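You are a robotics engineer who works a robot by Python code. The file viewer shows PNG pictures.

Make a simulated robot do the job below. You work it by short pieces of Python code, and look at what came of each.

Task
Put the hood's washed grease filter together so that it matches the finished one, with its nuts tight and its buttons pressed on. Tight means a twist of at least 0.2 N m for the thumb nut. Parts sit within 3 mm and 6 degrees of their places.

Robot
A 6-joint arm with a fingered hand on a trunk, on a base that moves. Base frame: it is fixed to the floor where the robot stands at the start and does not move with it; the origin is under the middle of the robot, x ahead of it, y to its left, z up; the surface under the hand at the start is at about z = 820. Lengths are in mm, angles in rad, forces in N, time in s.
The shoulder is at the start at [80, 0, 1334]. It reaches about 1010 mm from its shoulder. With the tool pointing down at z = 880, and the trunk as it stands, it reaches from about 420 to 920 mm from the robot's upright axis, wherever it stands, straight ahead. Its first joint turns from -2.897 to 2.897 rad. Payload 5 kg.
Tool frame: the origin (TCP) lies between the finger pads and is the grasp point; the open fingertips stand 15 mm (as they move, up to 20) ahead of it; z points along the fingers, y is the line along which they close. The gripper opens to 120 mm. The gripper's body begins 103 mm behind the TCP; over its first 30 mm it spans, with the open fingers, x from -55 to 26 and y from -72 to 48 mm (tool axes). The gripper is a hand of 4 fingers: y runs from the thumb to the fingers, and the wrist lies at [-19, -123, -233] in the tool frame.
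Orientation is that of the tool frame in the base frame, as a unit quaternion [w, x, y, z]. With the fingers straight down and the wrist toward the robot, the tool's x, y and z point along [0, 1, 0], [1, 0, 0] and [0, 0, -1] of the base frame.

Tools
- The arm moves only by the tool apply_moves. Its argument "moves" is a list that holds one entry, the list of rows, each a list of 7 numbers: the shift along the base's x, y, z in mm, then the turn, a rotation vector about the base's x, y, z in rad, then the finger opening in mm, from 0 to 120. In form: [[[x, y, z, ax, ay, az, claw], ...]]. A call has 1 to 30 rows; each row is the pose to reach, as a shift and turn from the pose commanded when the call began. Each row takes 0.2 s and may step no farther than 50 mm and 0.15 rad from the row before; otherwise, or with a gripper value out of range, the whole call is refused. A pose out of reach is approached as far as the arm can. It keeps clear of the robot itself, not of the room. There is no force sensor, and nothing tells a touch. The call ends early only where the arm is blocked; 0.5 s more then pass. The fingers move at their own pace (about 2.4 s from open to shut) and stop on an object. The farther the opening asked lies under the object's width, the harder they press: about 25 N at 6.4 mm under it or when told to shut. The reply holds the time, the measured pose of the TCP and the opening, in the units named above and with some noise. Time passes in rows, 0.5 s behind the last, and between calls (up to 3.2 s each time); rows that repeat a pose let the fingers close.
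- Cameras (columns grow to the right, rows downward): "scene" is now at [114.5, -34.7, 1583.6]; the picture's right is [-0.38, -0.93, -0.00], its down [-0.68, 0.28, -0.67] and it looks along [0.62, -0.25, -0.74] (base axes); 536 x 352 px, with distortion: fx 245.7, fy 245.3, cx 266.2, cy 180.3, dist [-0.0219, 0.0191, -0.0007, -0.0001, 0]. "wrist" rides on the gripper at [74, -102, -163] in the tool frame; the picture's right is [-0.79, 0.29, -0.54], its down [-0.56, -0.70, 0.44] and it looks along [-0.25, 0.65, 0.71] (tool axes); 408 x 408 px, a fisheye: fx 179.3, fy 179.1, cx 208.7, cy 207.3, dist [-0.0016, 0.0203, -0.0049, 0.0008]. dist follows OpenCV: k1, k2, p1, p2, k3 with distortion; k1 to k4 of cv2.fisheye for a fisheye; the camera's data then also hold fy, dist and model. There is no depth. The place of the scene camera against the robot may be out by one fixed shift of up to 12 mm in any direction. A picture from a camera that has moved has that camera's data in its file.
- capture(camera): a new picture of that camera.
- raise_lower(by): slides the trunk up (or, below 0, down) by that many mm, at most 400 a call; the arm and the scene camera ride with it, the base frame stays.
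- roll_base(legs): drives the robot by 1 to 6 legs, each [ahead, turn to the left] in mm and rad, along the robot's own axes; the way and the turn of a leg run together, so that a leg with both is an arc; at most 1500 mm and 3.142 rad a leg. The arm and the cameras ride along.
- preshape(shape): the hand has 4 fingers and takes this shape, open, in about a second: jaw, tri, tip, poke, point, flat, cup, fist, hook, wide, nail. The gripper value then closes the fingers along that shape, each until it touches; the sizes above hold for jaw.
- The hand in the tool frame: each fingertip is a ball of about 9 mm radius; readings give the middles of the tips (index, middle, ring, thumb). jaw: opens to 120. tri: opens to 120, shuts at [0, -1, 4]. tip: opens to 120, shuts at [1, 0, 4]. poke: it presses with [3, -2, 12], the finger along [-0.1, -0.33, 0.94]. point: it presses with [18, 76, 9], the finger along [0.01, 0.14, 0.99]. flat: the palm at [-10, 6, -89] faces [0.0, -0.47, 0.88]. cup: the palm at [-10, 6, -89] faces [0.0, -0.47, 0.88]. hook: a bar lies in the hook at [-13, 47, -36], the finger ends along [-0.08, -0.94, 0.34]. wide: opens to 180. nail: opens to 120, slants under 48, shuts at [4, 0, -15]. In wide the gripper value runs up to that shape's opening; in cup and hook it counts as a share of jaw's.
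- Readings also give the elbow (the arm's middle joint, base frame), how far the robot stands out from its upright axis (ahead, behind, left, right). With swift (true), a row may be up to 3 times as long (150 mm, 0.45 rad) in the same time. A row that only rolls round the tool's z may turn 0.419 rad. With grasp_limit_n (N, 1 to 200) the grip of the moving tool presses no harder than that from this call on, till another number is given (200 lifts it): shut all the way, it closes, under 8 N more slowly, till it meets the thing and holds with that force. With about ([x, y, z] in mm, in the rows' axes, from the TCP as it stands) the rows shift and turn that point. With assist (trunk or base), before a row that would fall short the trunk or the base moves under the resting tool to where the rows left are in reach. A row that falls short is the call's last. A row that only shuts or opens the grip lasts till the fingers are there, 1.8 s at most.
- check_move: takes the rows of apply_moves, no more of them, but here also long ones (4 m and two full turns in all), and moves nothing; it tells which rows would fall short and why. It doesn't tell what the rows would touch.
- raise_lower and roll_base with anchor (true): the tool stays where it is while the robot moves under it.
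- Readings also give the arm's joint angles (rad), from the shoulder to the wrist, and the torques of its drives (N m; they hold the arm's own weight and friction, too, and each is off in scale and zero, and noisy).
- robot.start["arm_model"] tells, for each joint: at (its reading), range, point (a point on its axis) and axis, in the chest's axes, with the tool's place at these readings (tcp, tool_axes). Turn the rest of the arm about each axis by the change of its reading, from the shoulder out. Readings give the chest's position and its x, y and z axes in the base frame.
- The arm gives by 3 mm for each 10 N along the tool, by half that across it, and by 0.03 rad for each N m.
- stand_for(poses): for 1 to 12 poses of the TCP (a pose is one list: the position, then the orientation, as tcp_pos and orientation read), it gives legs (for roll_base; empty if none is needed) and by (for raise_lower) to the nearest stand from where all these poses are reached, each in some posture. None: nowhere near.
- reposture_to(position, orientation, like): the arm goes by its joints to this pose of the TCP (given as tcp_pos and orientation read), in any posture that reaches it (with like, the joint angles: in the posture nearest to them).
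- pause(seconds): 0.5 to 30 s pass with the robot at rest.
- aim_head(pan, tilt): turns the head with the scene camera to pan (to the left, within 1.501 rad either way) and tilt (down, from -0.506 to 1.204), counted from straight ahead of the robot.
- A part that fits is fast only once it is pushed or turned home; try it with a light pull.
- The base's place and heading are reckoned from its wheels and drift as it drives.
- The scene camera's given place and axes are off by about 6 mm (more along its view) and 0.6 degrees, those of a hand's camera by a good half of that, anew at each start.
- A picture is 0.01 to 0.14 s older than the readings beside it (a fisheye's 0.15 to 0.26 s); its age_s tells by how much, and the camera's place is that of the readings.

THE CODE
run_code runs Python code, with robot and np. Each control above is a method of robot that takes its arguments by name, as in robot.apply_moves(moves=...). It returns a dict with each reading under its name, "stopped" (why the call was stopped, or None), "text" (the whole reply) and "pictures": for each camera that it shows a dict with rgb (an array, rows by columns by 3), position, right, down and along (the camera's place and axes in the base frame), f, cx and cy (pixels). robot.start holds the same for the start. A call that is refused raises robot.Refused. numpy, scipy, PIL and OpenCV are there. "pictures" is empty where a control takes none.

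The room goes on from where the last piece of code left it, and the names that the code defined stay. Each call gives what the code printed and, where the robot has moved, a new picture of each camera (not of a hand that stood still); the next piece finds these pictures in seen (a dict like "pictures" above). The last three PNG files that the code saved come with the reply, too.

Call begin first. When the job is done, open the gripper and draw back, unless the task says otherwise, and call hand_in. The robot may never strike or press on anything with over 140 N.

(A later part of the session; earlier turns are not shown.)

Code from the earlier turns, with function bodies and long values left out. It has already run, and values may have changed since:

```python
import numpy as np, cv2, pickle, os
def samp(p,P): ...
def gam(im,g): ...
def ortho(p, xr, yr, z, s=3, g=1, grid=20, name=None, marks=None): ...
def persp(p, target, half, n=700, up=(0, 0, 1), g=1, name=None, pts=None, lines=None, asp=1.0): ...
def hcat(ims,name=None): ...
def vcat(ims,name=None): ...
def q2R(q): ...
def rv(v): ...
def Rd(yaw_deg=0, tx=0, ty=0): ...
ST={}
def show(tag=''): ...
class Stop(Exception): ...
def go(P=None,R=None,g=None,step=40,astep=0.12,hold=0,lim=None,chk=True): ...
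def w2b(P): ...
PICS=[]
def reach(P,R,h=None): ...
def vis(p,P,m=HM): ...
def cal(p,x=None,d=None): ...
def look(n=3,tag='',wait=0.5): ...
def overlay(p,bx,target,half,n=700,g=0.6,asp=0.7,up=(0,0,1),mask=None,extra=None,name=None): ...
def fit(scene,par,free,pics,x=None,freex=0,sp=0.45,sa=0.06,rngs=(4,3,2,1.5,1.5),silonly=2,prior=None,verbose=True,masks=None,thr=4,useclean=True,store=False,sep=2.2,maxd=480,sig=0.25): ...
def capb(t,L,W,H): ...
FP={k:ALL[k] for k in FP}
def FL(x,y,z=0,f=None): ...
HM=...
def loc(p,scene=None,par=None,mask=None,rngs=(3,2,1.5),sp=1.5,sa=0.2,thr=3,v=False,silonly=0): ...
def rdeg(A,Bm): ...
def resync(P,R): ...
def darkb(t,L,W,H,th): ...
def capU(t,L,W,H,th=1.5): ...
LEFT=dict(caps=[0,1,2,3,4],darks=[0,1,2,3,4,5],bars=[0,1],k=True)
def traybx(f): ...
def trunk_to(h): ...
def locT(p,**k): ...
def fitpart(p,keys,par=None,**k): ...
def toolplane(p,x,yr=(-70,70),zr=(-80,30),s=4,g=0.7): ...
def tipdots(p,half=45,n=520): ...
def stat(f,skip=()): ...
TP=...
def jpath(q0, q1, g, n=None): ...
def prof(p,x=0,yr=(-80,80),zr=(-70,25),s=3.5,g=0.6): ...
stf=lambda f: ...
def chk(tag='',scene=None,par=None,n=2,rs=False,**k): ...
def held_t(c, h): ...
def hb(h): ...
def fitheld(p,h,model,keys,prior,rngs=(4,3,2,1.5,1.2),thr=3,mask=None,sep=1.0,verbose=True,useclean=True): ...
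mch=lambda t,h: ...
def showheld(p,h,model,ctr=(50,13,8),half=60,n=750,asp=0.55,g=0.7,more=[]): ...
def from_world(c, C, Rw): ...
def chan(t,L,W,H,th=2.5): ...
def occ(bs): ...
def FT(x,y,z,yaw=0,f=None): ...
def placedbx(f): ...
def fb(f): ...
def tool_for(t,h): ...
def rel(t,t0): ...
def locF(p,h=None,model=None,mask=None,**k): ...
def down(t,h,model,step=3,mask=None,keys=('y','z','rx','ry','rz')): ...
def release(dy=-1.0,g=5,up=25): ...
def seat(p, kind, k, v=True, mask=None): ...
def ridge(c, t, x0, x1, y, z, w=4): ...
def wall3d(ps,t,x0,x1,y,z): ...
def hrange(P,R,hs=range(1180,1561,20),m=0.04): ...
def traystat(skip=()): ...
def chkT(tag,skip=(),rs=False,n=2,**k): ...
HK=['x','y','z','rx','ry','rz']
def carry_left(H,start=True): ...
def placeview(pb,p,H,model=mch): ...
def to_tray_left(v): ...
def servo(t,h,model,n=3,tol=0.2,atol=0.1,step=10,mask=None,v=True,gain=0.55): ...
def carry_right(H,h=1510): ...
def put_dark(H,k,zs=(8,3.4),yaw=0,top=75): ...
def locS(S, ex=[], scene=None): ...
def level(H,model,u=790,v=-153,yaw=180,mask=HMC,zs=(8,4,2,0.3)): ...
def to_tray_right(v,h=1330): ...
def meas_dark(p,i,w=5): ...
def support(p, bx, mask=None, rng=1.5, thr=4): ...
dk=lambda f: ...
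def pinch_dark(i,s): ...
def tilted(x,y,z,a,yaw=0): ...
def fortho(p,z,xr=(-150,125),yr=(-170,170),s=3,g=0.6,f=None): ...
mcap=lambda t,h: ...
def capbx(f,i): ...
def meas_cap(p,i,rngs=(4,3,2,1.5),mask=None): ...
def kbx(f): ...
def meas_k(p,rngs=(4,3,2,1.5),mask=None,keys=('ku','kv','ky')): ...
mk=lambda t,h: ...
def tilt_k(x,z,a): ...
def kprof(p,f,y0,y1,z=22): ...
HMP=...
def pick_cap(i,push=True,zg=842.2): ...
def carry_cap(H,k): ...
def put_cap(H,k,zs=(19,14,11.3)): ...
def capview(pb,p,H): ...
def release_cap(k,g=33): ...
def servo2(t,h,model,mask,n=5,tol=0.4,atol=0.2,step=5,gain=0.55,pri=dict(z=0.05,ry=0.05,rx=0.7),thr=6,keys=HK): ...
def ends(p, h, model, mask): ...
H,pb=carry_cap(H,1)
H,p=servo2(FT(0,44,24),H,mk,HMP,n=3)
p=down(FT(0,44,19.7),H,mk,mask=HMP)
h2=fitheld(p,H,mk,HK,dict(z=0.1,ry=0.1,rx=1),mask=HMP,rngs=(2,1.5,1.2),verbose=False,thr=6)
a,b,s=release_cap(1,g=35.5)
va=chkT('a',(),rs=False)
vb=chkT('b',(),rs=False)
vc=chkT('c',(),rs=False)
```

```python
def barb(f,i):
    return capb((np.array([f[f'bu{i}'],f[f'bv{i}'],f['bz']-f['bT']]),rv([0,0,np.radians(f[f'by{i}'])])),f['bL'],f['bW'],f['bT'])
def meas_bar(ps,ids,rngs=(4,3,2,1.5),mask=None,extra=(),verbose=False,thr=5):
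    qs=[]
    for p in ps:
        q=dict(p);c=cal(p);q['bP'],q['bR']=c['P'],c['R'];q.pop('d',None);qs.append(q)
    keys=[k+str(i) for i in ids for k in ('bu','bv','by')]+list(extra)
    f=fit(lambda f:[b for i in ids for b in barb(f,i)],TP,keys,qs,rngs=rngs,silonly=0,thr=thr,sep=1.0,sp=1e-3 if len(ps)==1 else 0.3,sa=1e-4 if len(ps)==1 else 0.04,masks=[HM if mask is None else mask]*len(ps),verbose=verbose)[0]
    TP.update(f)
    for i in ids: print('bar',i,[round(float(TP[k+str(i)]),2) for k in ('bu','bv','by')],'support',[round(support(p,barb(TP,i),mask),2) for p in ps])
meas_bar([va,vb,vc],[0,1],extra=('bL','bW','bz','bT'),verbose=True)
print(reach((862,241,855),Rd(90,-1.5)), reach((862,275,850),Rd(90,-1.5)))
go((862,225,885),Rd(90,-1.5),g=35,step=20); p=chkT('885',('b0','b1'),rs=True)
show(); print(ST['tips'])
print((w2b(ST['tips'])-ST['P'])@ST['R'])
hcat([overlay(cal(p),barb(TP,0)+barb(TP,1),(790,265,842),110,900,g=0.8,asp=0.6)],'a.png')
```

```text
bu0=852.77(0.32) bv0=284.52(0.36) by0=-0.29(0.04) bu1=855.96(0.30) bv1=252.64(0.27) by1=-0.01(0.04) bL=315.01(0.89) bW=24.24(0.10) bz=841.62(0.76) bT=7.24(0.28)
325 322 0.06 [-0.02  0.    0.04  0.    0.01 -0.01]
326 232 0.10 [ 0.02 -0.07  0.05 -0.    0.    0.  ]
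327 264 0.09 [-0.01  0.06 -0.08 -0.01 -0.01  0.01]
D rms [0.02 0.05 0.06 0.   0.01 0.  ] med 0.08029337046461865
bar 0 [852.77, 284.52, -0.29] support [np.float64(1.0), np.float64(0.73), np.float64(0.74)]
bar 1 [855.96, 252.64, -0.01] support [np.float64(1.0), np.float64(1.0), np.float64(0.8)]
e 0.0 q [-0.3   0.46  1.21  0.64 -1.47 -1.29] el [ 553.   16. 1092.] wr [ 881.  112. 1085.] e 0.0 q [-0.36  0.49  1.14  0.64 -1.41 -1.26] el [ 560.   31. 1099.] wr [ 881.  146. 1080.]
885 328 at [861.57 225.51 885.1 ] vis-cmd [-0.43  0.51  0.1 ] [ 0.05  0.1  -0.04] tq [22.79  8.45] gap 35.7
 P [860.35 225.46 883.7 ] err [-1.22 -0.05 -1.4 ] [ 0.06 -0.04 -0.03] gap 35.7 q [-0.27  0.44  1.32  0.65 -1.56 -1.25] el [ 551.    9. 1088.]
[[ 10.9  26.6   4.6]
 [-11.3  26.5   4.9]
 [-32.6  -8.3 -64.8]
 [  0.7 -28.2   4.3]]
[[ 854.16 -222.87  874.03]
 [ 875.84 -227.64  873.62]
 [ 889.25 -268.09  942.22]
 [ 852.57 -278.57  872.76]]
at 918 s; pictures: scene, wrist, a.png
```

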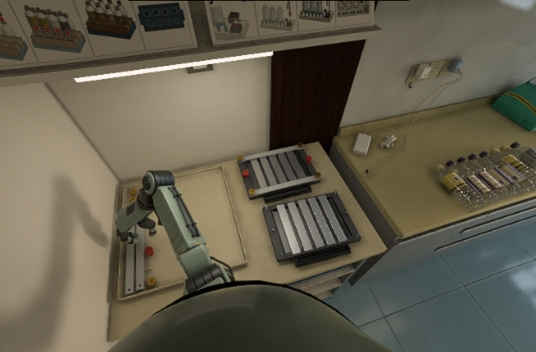

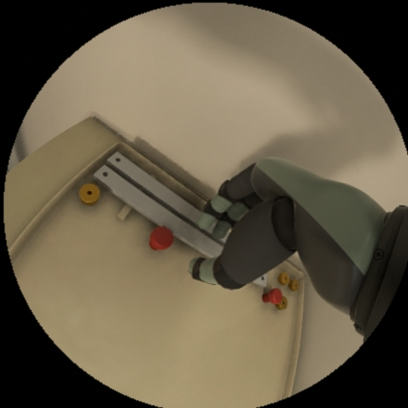

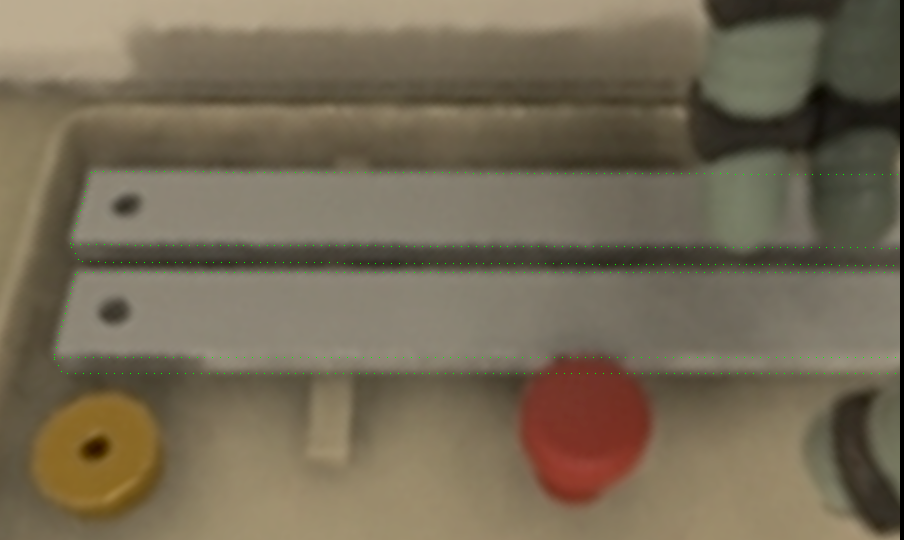

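```python
Rg=Rd(90,-1.5); off=Rg@np.array([0,26.55,4.75]); print(off)
def ballto(v,zb,u=860,step=2,**k):
    # finger balls' middle at v, their bottom at zb
    return go(np.array([u,v,zb+9])-off,Rg,step=step,**k)
sk=('b0','b1')
ballto(268.5,852,step=10); p=chkT('852',sk,rs=True)
ballto(268.5,844,step=3); p=chkT('844',sk)
ballto(268.5,841.5); p=chkT('841.5',sk)
ballto(268.4,840.0); p=chkT('840',sk)
ballto(266.4,838.8,step=1); p=chkT('w12',sk)
meas_bar([p],[0,1],mask=HMP)
hcat([overlay(cal(p),barb(TP,0)+barb(TP,1),(790,265,842),110,900,g=0.8,asp=0.6)],'a.png')
```

```text
[ 0.   26.67 -4.05]
852 329 at [860.29 241.51 865.53] vis-cmd [ 0.29 -0.33  0.47] [ 0.02  0.04 -0.14] tq [22.77  8.65] gap 35.7
844 330 at [860.17 241.83 857.18] vis-cmd [ 0.17 -0.01  0.13] [ 0.04  0.08 -0.09] tq [22.15  8.46] gap 35.7
841.5 331 at [860.18 241.8  854.7 ] vis-cmd [ 0.18 -0.04  0.14] [ 0.02  0.1  -0.1 ] tq [21.88  8.37] gap 35.7
840 332 at [860.04 241.72 853.48] vis-cmd [ 0.04 -0.01  0.43] [ 0.08  0.11 -0.04] tq [20.89  7.16] gap 35.8
w12 333 at [860.18 239.9  853.56] vis-cmd [0.18 0.17 1.71] [ 0.17 -0.04  0.  ] tq [21.31  6.8 ] gap 35.2
bar 0 [852.21, 284.75, -0.22] support [np.float64(0.68)]
bar 1 [855.71, 252.42, -0.06] support [np.float64(0.91)]
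at 924 s; pictures: scene, wrist, a.png
```

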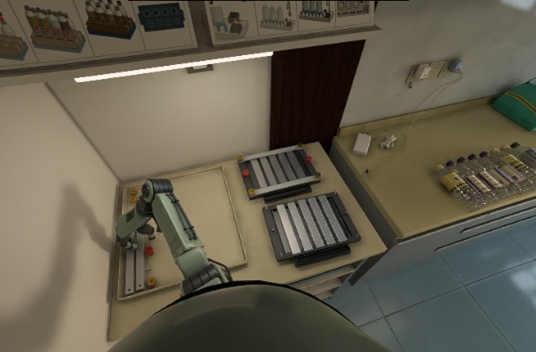

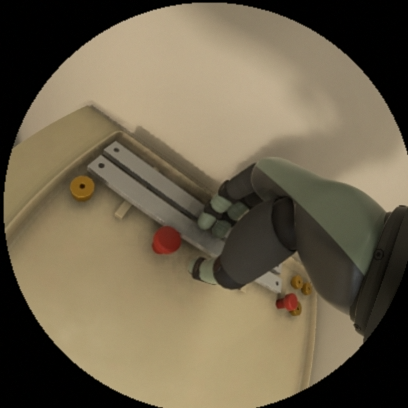

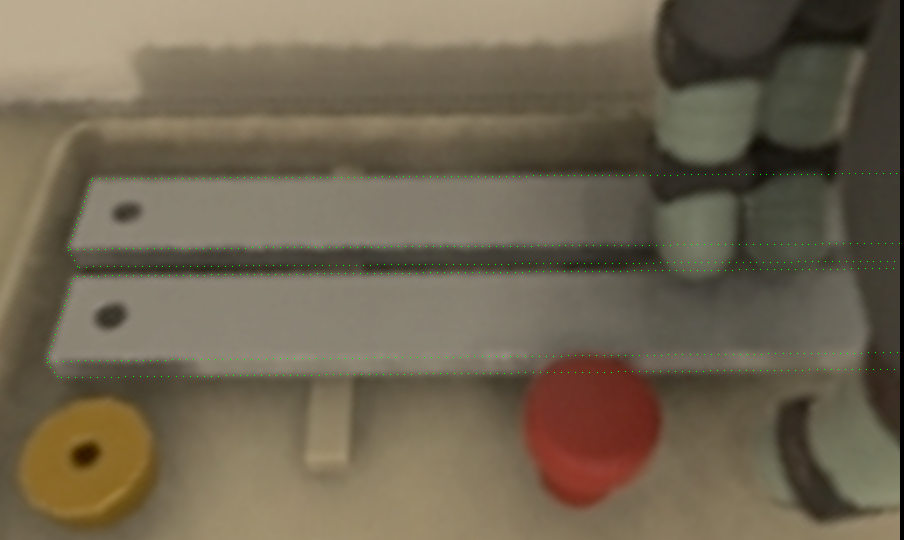

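```python
ballto(263.4,839.0,step=1); p=chkT('w',sk)
meas_bar([p],[0,1],mask=HMP)
print((w2b(ST['tips'])-ST['P'])@ST['R'])
hcat([overlay(cal(p),barb(TP,0)+barb(TP,1),(790,265,842),110,900,g=0.8,asp=0.6)],'a.png')
```

```text
w 334 at [860.44 236.78 853.31] vis-cmd [0.44 0.04 1.26] [ 0.23 -0.13 -0.03] tq [18.98  6.03] gap 35.0
bar 0 [852.5, 285.05, -0.08] support [np.float64(0.94)]
bar 1 [855.95, 248.66, -0.91] support [np.float64(0.89)]
[[ 859.92 -233.68  837.5 ]
 [ 881.01 -237.87  837.17]
 [ 895.5  -279.    905.37]
 [ 858.45 -289.38  836.1 ]]
at 926 s; pictures: scene, wrist, a.png
```

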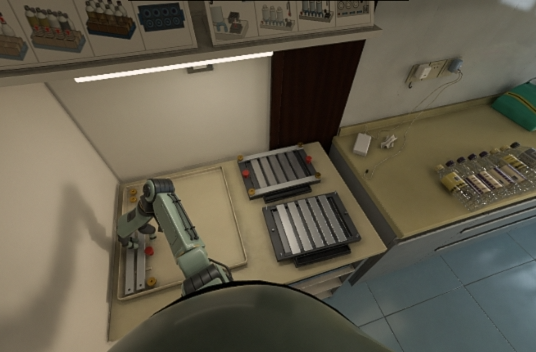

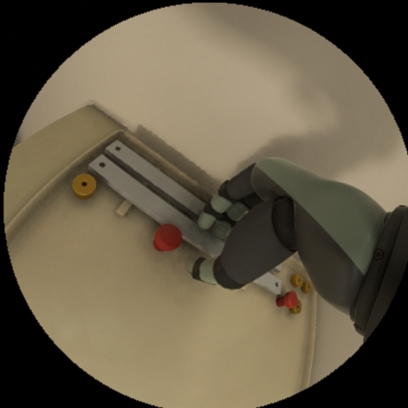

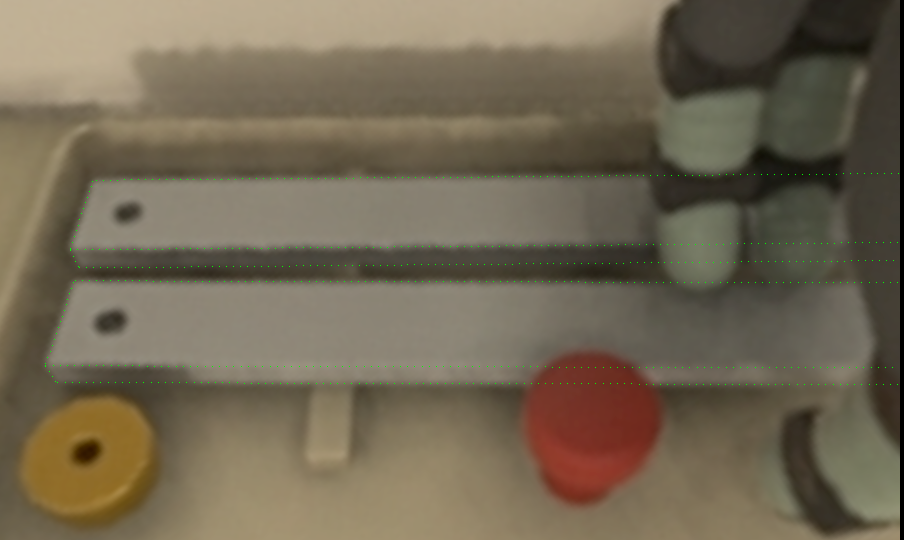

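```python
ballto(260.4,838.5,step=1); ballto(258.0,837.5,step=1); p=chkT('w',sk)
meas_bar([p],[1],rngs=(6,4,3,2,1.5),mask=HMP);meas_bar([p],[0,1],mask=HMP)
hcat([overlay(cal(p),barb(TP,0)+barb(TP,1),(790,265,842),110,900,g=0.8,asp=0.6)],'a.png')
```

```text
w 335 at [860.34 231.6  851.96] vis-cmd [0.34 0.27 1.4 ] [ 0.35 -0.11 -0.01] tq [18.8   5.18] gap 35.4
bar 1 [856.75, 243.23, -1.57] support [np.float64(0.86)]
bar 0 [853.5, 283.97, -0.19] support [np.float64(0.95)]
bar 1 [856.75, 243.23, -1.58] support [np.float64(0.85)]
at 928 s; pictures: scene, wrist, a.png
```

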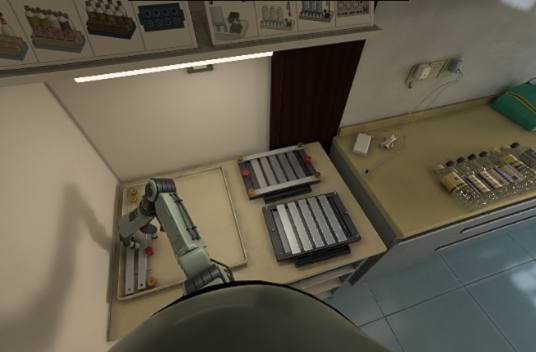

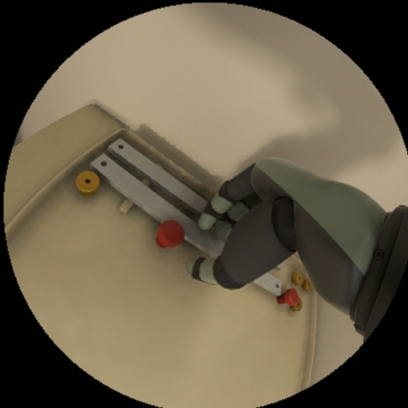

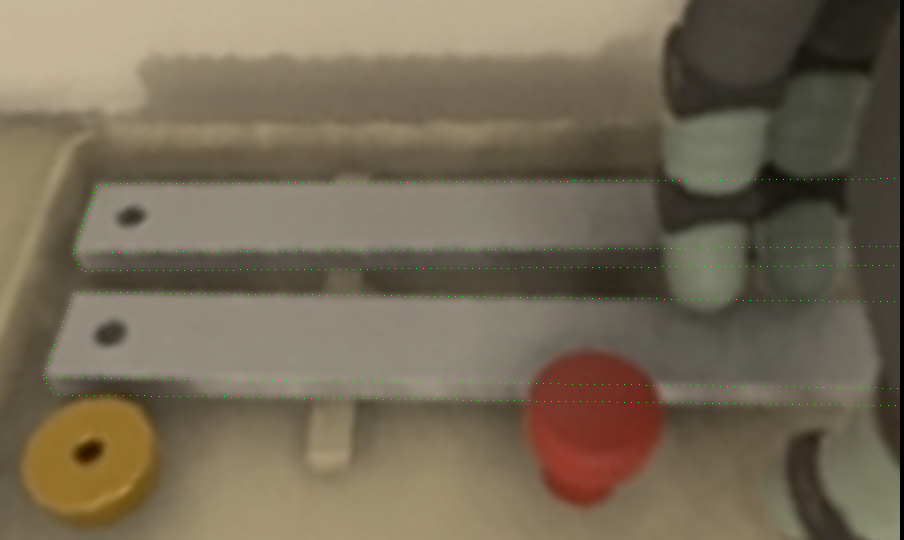

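```python
go(ST['cP']+[0,0,5],step=2); p=chkT('up',sk); meas_bar([p],[0,1],mask=HMP)
u,v=TP['bu1'],TP['bv1']; Rg=Rd(90+TP['by1'],-1.5)
go((u,v,857),Rg,g=27,step=2,hold=2); p=chkT('857',sk,rs=True)
def tipsT(): return ((ST['tips']-ST['r']['tcp_pos'])@q2R(ST['r']['orientation']))
print(ST['tips'])
for z in (851,848,845.5,843.3):
    go((u,v,z),Rg,step=1.5); p=chkT(str(z),sk); meas_bar([p],[0,1],mask=HMP)
    if cal(p)['P'][2]-z>2.5: print('blocked'); break
hcat([overlay(cal(p),barb(TP,0)+barb(TP,1),(790,265,842),110,900,g=0.8,asp=0.6)],'a.png')
```

```text
up 336 at [860.05 231.73 855.72] vis-cmd [0.05 0.4  0.17] [0.01 0.08 0.44] tq [22.12  7.71] gap 34.6
bar 0 [852.3, 285.12, -0.19] support [np.float64(0.89)]
bar 1 [855.42, 242.14, -2.02] support [np.float64(0.81)]
857 337 at [855.79 242.11 857.01] vis-cmd [ 0.37 -0.03  0.01] [-0.05  0.18  0.4 ] tq [22.73  8.29] gap 27.6
[[ 10.8  21.9   5.2]
 [-11.2  22.    4.9]
 [-32.6  -8.3 -64.8]
 [  0.2 -23.9   2.9]]
851 338 at [855.5  242.15 850.97] vis-cmd [ 0.08  0.01 -0.03] [-0.25 -0.29 -0.09] tq [21.33  7.95] gap 27.6
bar 0 [852.39, 285.15, -0.27] support [np.float64(0.95)]
bar 1 [855.41, 242.23, -2.08] support [np.float64(0.79)]
848 339 at [855.88 242.32 848.86] vis-cmd [0.46 0.19 0.86] [-0.19 -0.39 -0.14] tq [20.54  8.08] gap 27.6
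bar 0 [852.76, 285.25, -0.24] support [np.float64(0.95)]
bar 1 [855.73, 242.32, -2.1] support [np.float64(0.8)]
845.5 340 at [855.45 241.78 847.2 ] vis-cmd [ 0.03 -0.35  1.7 ] [ 0.08 -0.5  -0.12] tq [19.42  6.89] gap 26.8
bar 0 [853.02, 285.41, -0.16] support [np.float64(0.96)]
bar 1 [855.85, 242.23, -2.1] support [np.float64(0.79)]
843.3 341 at [855.91 241.5  844.07] vis-cmd [ 0.49 -0.64  0.77] [ 0.03 -0.4  -0.11] tq [20.79  6.57] gap 27.0
bar 0 [852.9, 291.91, 0.94] support [np.float64(0.95)]
bar 1 [856.05, 242.4, -2.1] support [np.float64(0.8)]
at 938 s; pictures: scene, wrist, a.png
```

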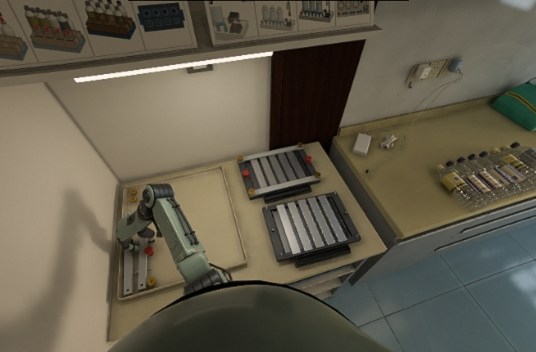

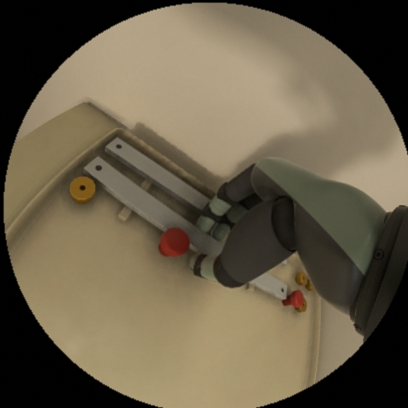

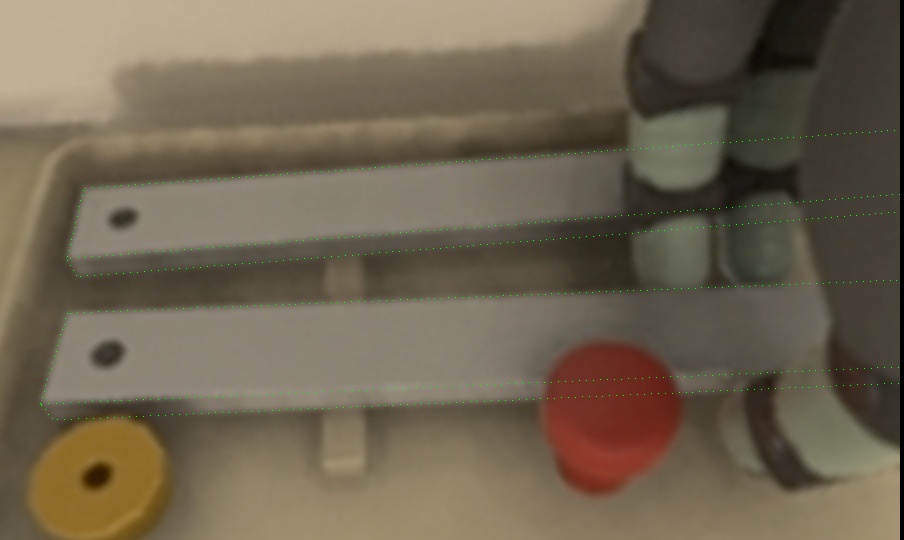

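```python
go((u,v,842.2),Rg,step=1); p=chkT('842.2',sk)
go(g=0,lim=12,hold=3); pc=chkT('closed',sk); meas_bar([pc],[0,1],mask=HMP)
HB=from_world(cal(pc),(TP['bu1'],TP['bv1'],TP['bz']-7.5),rv([0,0,np.radians(180+TP['by1'])])); HB.update(L=315.5,W=24.2,H=7.5)
HB=fitheld(pc,HB,mk,HK,dict(z=0.3,ry=0.1,rx=0.5),mask=HMP,rngs=(3,2,1.5,1.2),thr=5)
go(ST['cP']+[0,1,2.5],step=1.5); go(ST['cP']+[0,3.5,1.5],step=1.5); p=chkT('lift4',sk)
HB2=fitheld(p,HB,mk,HK,dict(z=0.3,ry=1,rx=1),mask=HMP,rngs=(3,2,1.5,1.2),thr=5)
print(held_t(cal(p),HB2)[0])
vcat([showheld(pc,HB,mk,ctr=(80,0,5),half=100,asp=0.4),showheld(p,HB2,mk,ctr=(80,0,5),half=100,asp=0.4)],'a.png')
```

```text
842.2 342 at [855.24 241.95 842.97] vis-cmd [-0.18 -0.19  0.77] [ 0.03 -0.33  0.02] tq [21.31  6.95] gap 27.8
closed 343 at [855.71 241.63 842.43] vis-cmd [ 0.29 -0.51  0.23] [-0.17 -0.26 -0.08] tq [22.34  7.84] gap 18.1
bar 0 [852.53, 293.6, 1.3] support [np.float64(0.97)]
bar 1 [856.01, 239.95, -2.23] support [np.float64(0.78)]
x=-0.45(0.29) y=-1.70(0.16) z=8.45(0.23) rx=1.62(0.40) ry=0.26(0.09) rz=0.11(0.07)
343 149 0.14 [-0. -0.  0.  0.  0.  0.]
D rms [0. 0. 0. 0. 0. 0.] med 0.13982511592398814
lift4 344 at [855.48 246.9  846.25] vis-cmd [0.07 0.26 0.05] [-0.19 -0.29 -0.1 ] tq [23.46  8.7 ] gap 17.8
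x=-0.76(0.58) y=-3.19(0.23) z=8.55(0.27) rx=0.40(0.66) ry=-0.41(0.31) rz=-0.31(0.17)
344 126 0.29 [-0.  0.  0. -0.  0. -0.]
D rms [0. 0. 0. 0. 0. 0.] med 0.28922059476434436
[856.18 243.88 837.64]
at 943 s; pictures: scene, wrist, a.png
```

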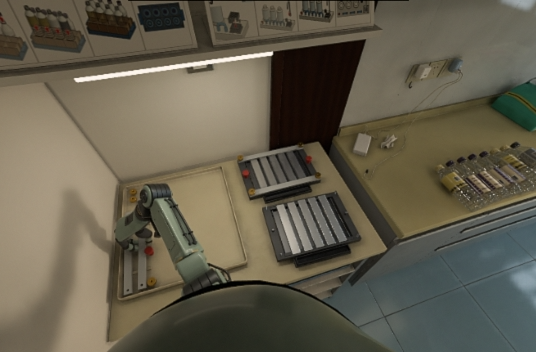

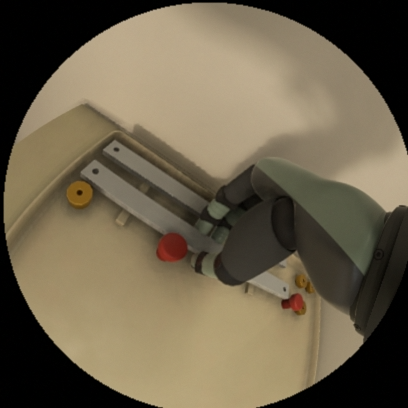

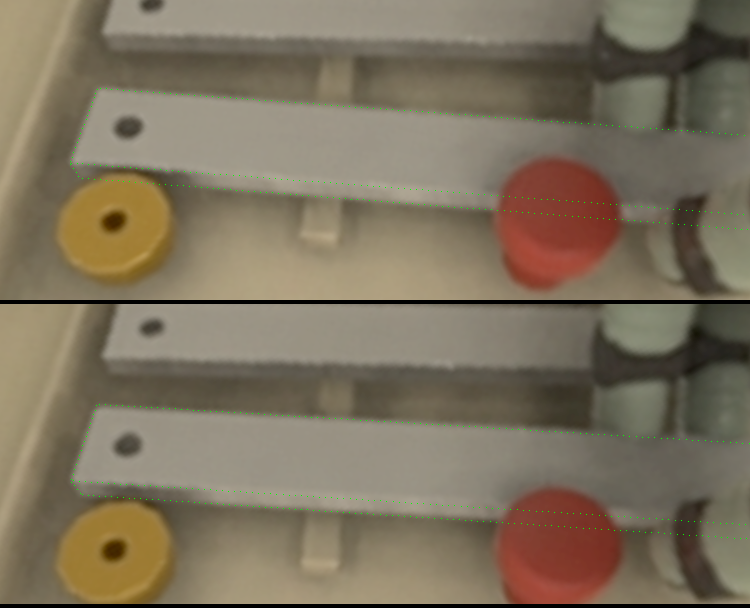

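```python
go(ST['cP']+[0,3.5,1.3],step=1.5); go(ST['cP']+[0,1.5,3],step=2); go(ST['cP']+[0,0,14],step=3); p=chkT('lift',sk)
go(ST['cP']+[0,-10,35],step=8); pl=look(n=4)
HB=fitheld(pl,HB2,mk,HK,dict(z=0.3,ry=1,rx=1),mask=HMP,rngs=(4,3,2,1.5,1.2),thr=5)
LEFT['bars']=[0]
vcat([showheld(pl,HB,mk,ctr=(80,0,5),half=100,asp=0.4),showheld(pl,HB,mk,ctr=(-130,0,5),half=50,asp=0.4)],'a.png'); show()
for s in (1,-1):
    for yw in (90,-90):
        P,R=tool_for(FT(s*98,0,45,yw),HB); print(s,yw,P,np.degrees(np.arctan2(R[1,1],R[0,1])).round(),hrange(P,R), reach(P,R))
```

```text
lift 345 at [854.81 252.09 864.32] vis-cmd [-0.6   0.45 -0.18] [-0.26 -0.26 -0.07] tq [23.52  8.82] gap 17.8
x=-0.60(1.18) y=-1.77(0.19) z=8.65(0.27) rx=3.73(0.51) ry=-0.56(0.33) rz=-1.40(0.20)
346 183 0.12 [ 0. -0.  0.  0.  0. -0.]
D rms [0. 0. 0. 0. 0. 0.] med 0.12186335946317406
 P [855.5  240.47 897.6 ] err [ 0.08 -1.16 -1.9 ] [-0.2  -0.29 -0.13] gap 17.7 q [-0.3   0.43  1.39  0.62 -1.56 -1.17] el [ 543.   14. 1087.]
1 90 [ 853.87 -368.33  876.25] -4.0 (1300, 1560) e 0.0 q [ 0.73  0.3   1.5   0.45 -1.24 -0.69] el [ 465. -149. 1062.] wr [ 715. -380. 1101.]
1 -90 [ 851.38 -369.15  876.25] 176.0 None e 133.8 q [ 0.34  1.08  0.03 -0.25 -1.72 -3.  ] el [ 704. -172. 1283.] wr [ 976. -270. 1100.]
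-1 90 [ 658.14 -358.03  876.25] -4.0 (1360, 1560) e 0.0 q [ 1.08 -0.01  1.9   0.59 -1.48 -0.94] el [ 364.  -72. 1032.] wr [ 519. -369. 1101.]
-1 -90 [ 655.65 -358.85  876.25] 176.0 (1560, 1560) e 167.3 q [ 0.43  0.94  0.03 -0.32 -1.82 -3.  ] el [ 668. -193. 1232.] wr [ 903. -304. 1010.]
at 949 s; pictures: scene, wrist, a.png
```

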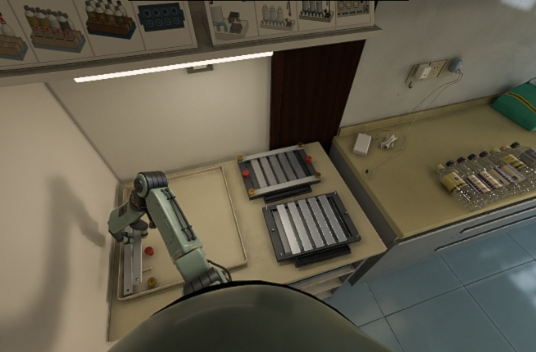

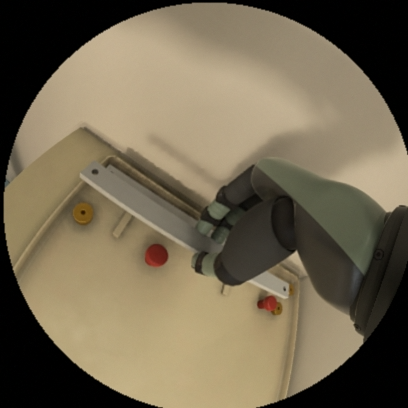

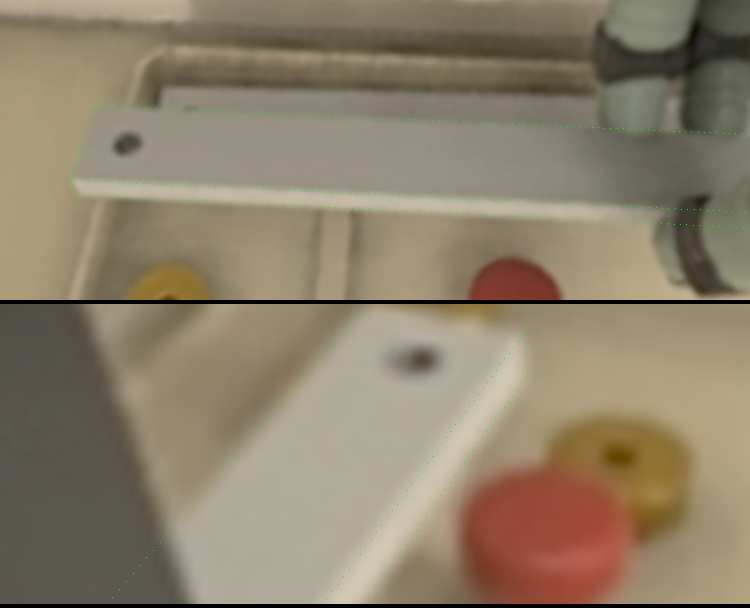

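```python
go((850,60,935),Rd(88,-1.5),step=25); go((840,-150,935),Rd(-4,-1.5),step=25,astep=0.1)
go(*tool_for(FT(98,20,85,90),HB),step=25); p1=look(n=4); locF(p1,HB,mk,HMP)
HB=fitheld(p1,HB,mk,HK,dict(z=0.2,ry=1,rx=1),mask=HMP,rngs=(4,3,2,1.5,1.2),thr=5)
go(*tool_for(FT(78,0,60,90),HB),step=10); p2=look(n=4); locF(p2,HB,mk,HMP)
HB=fitheld(p2,HB,mk,HK,dict(z=0.2,ry=1,rx=1),mask=HMP,rngs=(4,3,2,1.5,1.2),thr=5)
show()
vcat([hcat([persp(cal(p),FL(90,sy*146,45),45,600,g=0.7,asp=0.8,pts=[FL(98,sy*146,44.5),FL(98,sy*146,22)]) for sy in (1,-1)]) for p in (p1,p2)],'a.png')
```

```text
x=-1.09(0.47) y=-1.48(0.15) z=8.75(0.19) rx=1.78(0.50) ry=1.61(0.26) rz=-2.06(0.17)
347 156 0.13 [-0.  0.  0. -0.  0. -0.]
D rms [0. 0. 0. 0. 0. 0.] med 0.13384296082896036
x=-1.40(0.50) y=-1.24(0.15) z=8.78(0.18) rx=2.05(0.48) ry=0.79(0.25) rz=-0.62(0.16)
348 165 0.08 [-0.  0.  0.  0. -0.  0.]
D rms [0. 0. 0. 0. 0. 0.] med 0.08381246254134672
 P [ 833.64 -367.42  890.8 ] err [-0.33 -0.94 -0.46] [-0.27 -0.08 -0.16] gap 17.1 q [ 0.73  0.26  1.61  0.38 -1.31 -0.65] el [ 455. -140. 1057.]
at 959 s; pictures: scene, wrist, a.png
```

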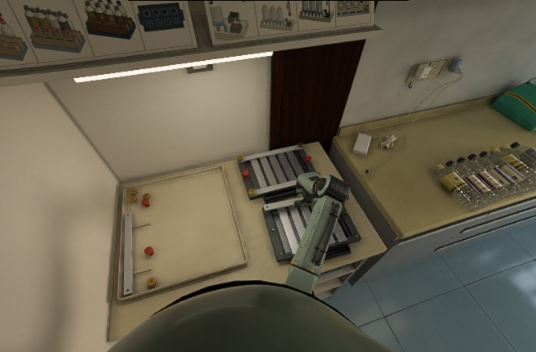

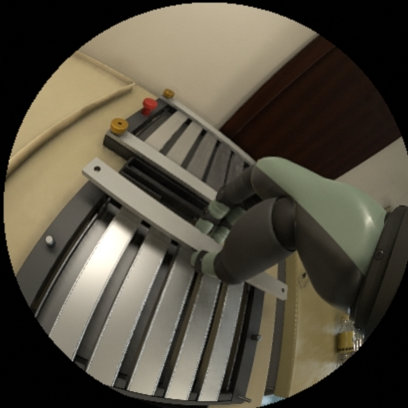

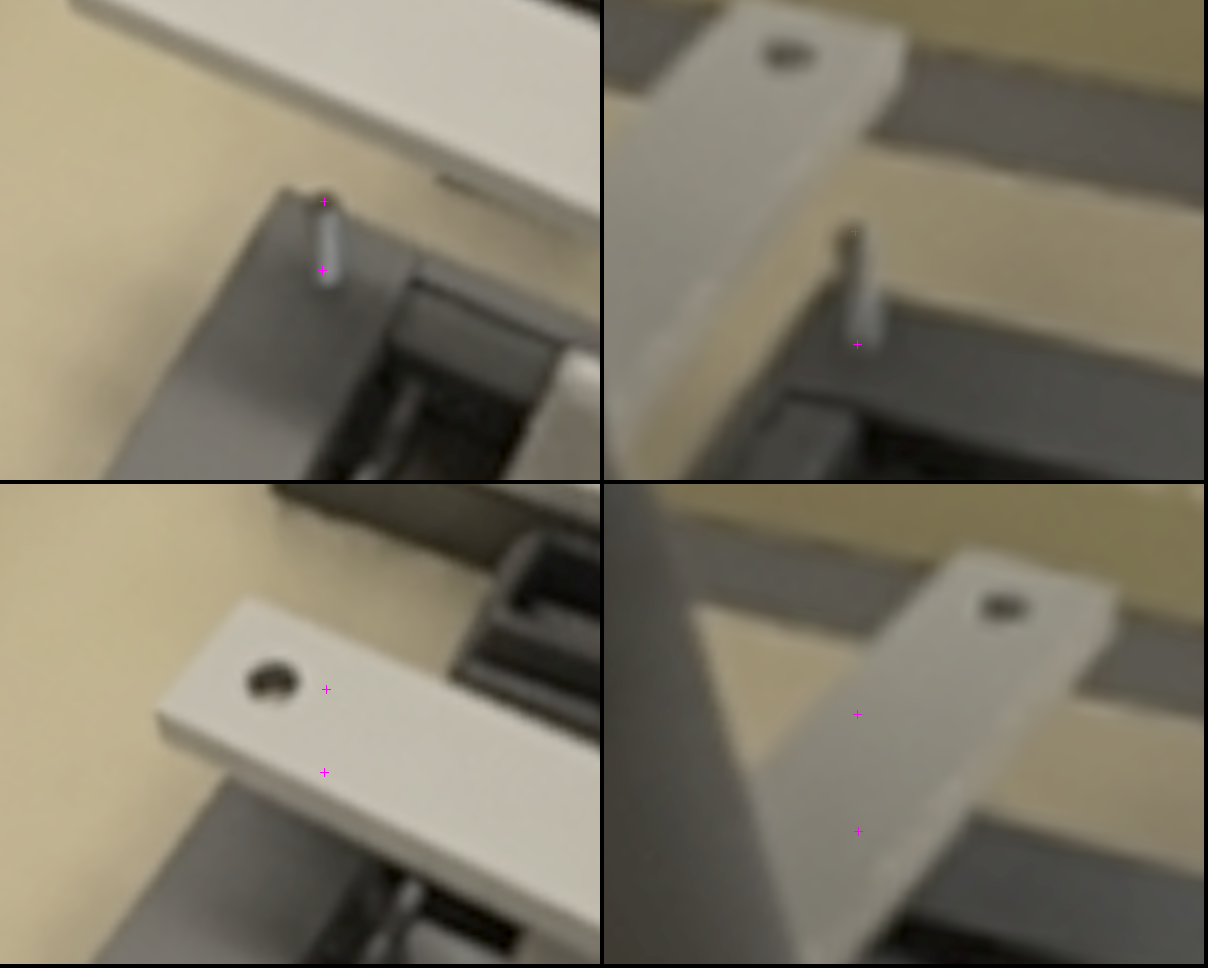

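```python
def jit(n=5,h=None,tag=''):
    h=dict(HB if h is None else h); out=[]
    for i in range(n):
        p=look(n=1); h=fitheld(p,h,mk,HK,dict(z=0.05,x=0.3,ry=1,rx=0.7),mask=HMP,rngs=(4,3,2,1.5,1.2),thr=5,verbose=False)
        print(tag,{k:round(float(h[k]),2) for k in HK},ST['gap'],ST['tips'][[0,1,3],1])
    return h
HB=jit(5,tag='lim12')
go(g=19,lim=200,hold=3); HB=jit(5,tag='g19')
```

```text
lim12 {'x': -1.38, 'y': -1.24, 'z': 8.78, 'rx': 2.08, 'ry': 0.76, 'rz': -0.61} 17.1 [ 18.6  17.6 -19.6]
lim12 {'x': -1.36, 'y': -1.25, 'z': 8.78, 'rx': 2.08, 'ry': 0.74, 'rz': -0.6} 17.1 [ 18.6  17.6 -19.6]
lim12 {'x': -1.36, 'y': -1.24, 'z': 8.78, 'rx': 2.1, 'ry': 0.77, 'rz': -0.61} 17.1 [ 18.6  17.6 -19.6]
lim12 {'x': -1.36, 'y': -1.24, 'z': 8.78, 'rx': 2.1, 'ry': 0.75, 'rz': -0.6} 17.1 [ 18.6  17.6 -19.6]
lim12 {'x': -1.34, 'y': -1.25, 'z': 8.79, 'rx': 2.15, 'ry': 0.77, 'rz': -0.62} 17.1 [ 18.6  17.6 -19.6]
g19 {'x': -1.31, 'y': 2.17, 'z': 8.79, 'rx': 2.32, 'ry': 2.02, 'rz': -1.48} 20.4 [ 19.5  18.5 -19.6]
g19 {'x': -1.3, 'y': 2.23, 'z': 8.79, 'rx': 2.29, 'ry': 2.11, 'rz': -1.52} 20.4 [ 19.5  18.5 -19.6]
g19 {'x': -1.3, 'y': 2.16, 'z': 8.79, 'rx': 2.37, 'ry': 2.06, 'rz': -1.49} 20.4 [ 19.5  18.5 -19.6]
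g19 {'x': -1.3, 'y': 2.17, 'z': 8.79, 'rx': 2.41, 'ry': 2.1, 'rz': -1.51} 20.4 [ 19.5  18.5 -19.6]
g19 {'x': -1.29, 'y': 2.17, 'z': 8.79, 'rx': 2.42, 'ry': 2.12, 'rz': -1.54} 20.4 [ 19.5  18.5 -19.6]
at 966 s; pictures: scene, wrist
```

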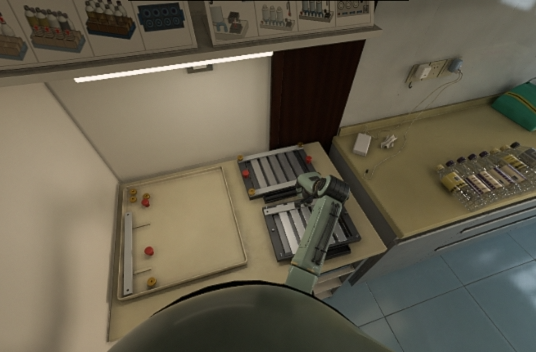

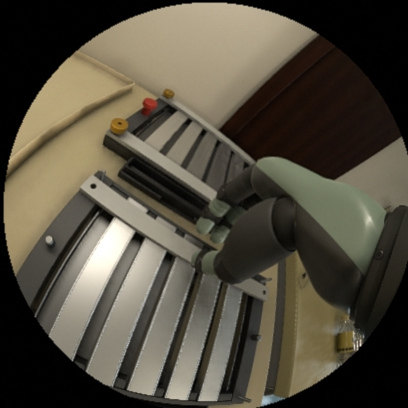

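```python
go(ST['cP']+[0,0,25],g=36,lim=12,step=10); a=look(n=3); locF(a)
go(FL(20,0,130),Rd(-93),step=25); b=look(n=3); locF(b)
vcat([fortho(a,32,(-125,125),(-180,180),2.6,0.7),fortho(b,32,(-125,125),(-180,180),2.6,0.7)],'a.png')
```

```text
at 971 s; pictures: scene, wrist, a.png
```

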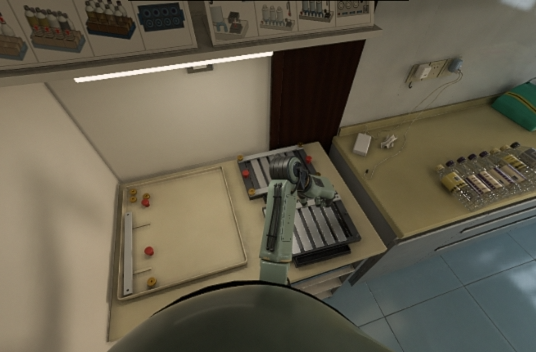

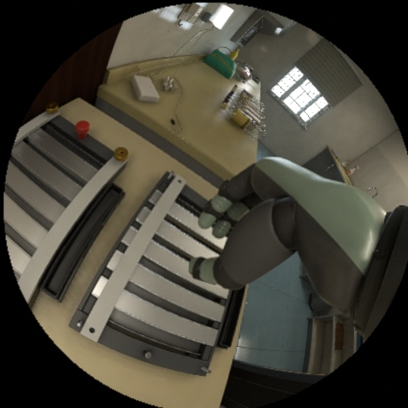

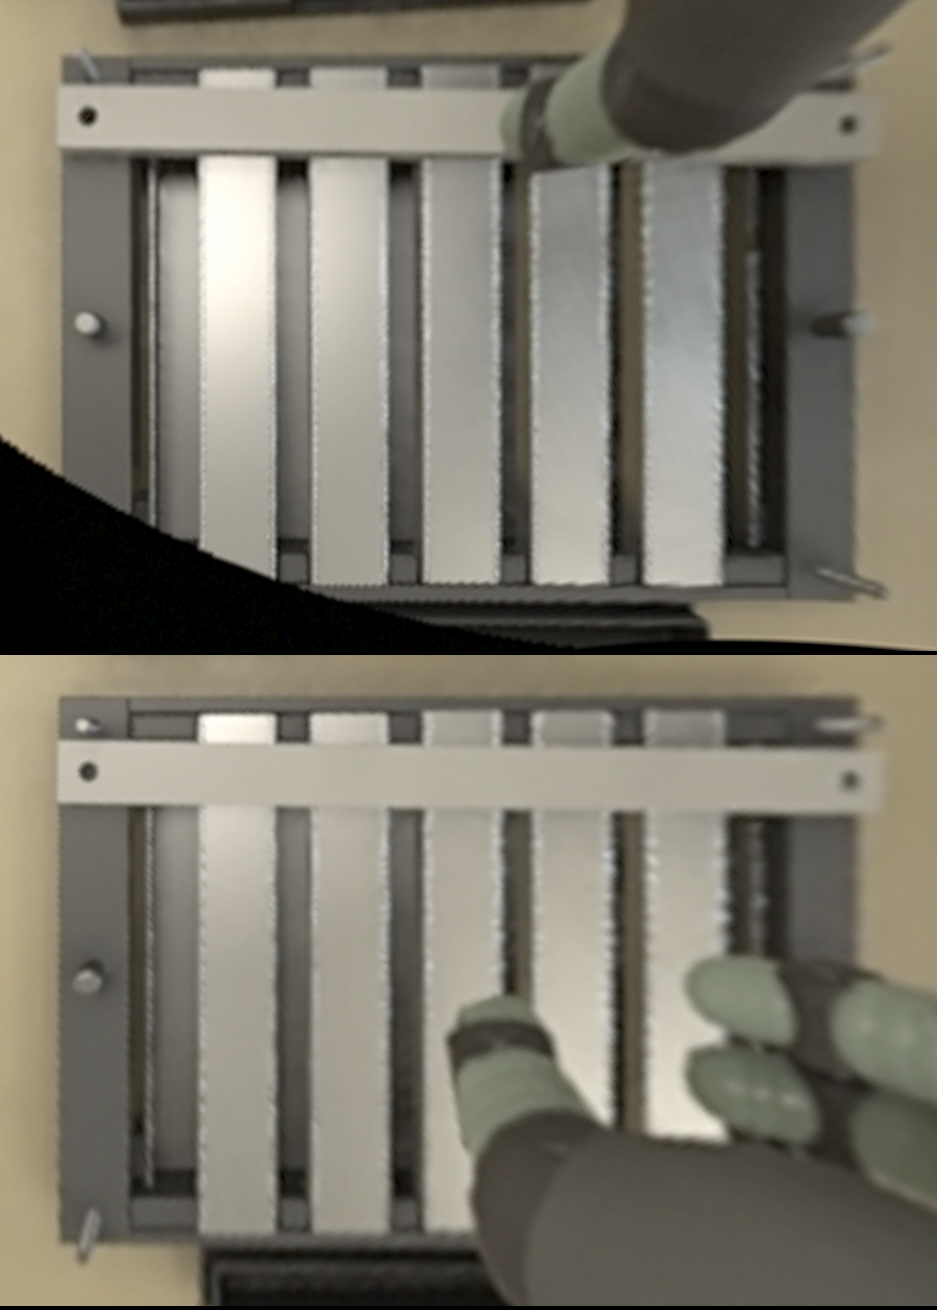

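```python
def studstrip(p,C,w=10,z=(-4,30),s=8):
    c=cal(p); a=C-c['position']; a[2]=0; a/=np.linalg.norm(a); r=np.array([a[1],-a[0],0])
    U,Z=np.meshgrid(np.arange(-w,w,1/s),np.arange(z[1],z[0],-1/s))
    P=C+U[...,None]*r+Z[...,None]*np.array([0,0,1.])
    return samp(c,P),r,P
def cands(sx,sy,ids=None,maxd=300):
    C=FL(98*sx,146*sy,22); out=[]
    for p in PICS:
        if p['cam']!='wrist' or 'd' not in p or p['id']<150: continue
        c=cal(p); 
        if c['P'][1]>-150: continue
        d=C-c['position']; D=np.linalg.norm(d); el=np.degrees(np.arcsin(-d[2]/D))
        if D<maxd and el<70 and vis(c,np.array([C,C+[0,0,22]]),HMP).all(): out.append((p['id'],round(D),round(np.degrees(np.arctan2(d[1],d[0]))),round(el)))
    return out
for sx in (1,-1):
    for sy in (1,-1):
        L=cands(sx,sy,maxd=340); print(sx,sy,len(L)); 
        seen_=set(); L2=[]
        for o in sorted(L,key=lambda o:o[1]):
            k=o[2]//20
            if k not in seen_: seen_.add(k); L2.append(o)
        print('   ',L2)
```

```text
1 1 13
    [(155, 209, 23, 43), (204, 278, 19, 56)]
1 -1 41
    [(247, 230, -83, 46), (248, 275, -80, 65), (203, 291, -31, 53)]
-1 1 57
    [(155, 168, 129, 58), (161, 223, 96, 41), (231, 235, 18, 30), (280, 239, -170, 44), (200, 241, 169, 44), (232, 263, 56, 60), (201, 307, 159, 55)]
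-1 -1 13
    [(203, 250, -120, 68), (232, 297, -73, 50), (231, 311, -52, 22), (324, 327, -99, 46)]
at 971 s; pictures: none, as the robot has not moved
```

```python
barF=dict(x=78.5,y=0.,yaw=-0.6)
def barFb(f): return capb(FT(f['x'],f['y'],24.2,90+f['yaw']),316,24.2,7.8)
def locB(p,mask=None):
    p.pop('d',None); return loc(p,lambda f:fb(f)+occ(barFb(barF)),FP,mask=mask)
SV=[a,b]
for P,R in [(FL(60,110,85),Rd(-93)),(FL(-110,110,85),Rd(-70)),(FL(-40,100,85),Rd(-10)),(FL(110,110,85),Rd(-3)),(FL(110,-180,85),Rd(-3)),(FL(40,-170,85),Rd(-70)),(FL(-130,-170,85),Rd(-80)),(FL(-50,-190,85),Rd(-10))]:
    print(hrange(P,R),end=' ')
    try: go(P,R,step=35)
    except Stop as e: print('skip'); continue
    p=look(n=3); locB(p); SV.append(p); print(p['id'],p['d'])
rows=[]
for sx,sy in ((1,1),(1,-1),(-1,1),(-1,-1)):
    C=FL(98*sx,146*sy,22); ims=[]
    for p in SV:
        c=cal(p); d=C-c['position']; D=np.linalg.norm(d); el=np.degrees(np.arcsin(-d[2]/D))
        if D<340 and el<75 and vis(c,np.array([C,C+[0,0,22]]),HM).all():
            im,r,_=studstrip(p,C); im=gam(im,0.7).copy()
            for k in (80-20,80+20): im[::6,k]=(255,0,255)
            im[(30*8)-1,::4]=(0,255,0); im[int((30-22.5)*8),::4]=(0,255,0)
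            cv2.putText(im,'%d az%d'%(p['id'],np.degrees(np.arctan2(d[1],d[0]))),(2,12),0,0.45,(0,255,255)); ims.append(im)
    rows.append(hcat(ims))
vcat(rows,'a.png')
```

```text
(1360, 1560) 361 [ 0.18 -0.18 -1.03 -0.03 -0.06  0.03]
(1360, 1560) 362 [ 0.35  0.11 -0.5  -0.04  0.03 -0.08]
(1360, 1560) 363 [-0.25 -0.08 -0.65 -0.03  0.1   0.11]
(1320, 1560) 364 [-0.3  -0.   -1.3  -0.18 -0.07 -0.13]
(1180, 1520) 365 [-0.05 -0.42  2.09 -0.09  0.03 -0.05]
(1260, 1560) 366 [ 0.3  -0.72 -0.66 -0.16 -0.11 -0.01]
(1320, 1560) 367 [ 0.47 -0.14  0.46 -0.04  0.16 -0.04]
(1260, 1560) 368 [0.11 0.04 0.61 0.01 0.17 0.14]
at 992 s; pictures: scene, wrist, a.png
```

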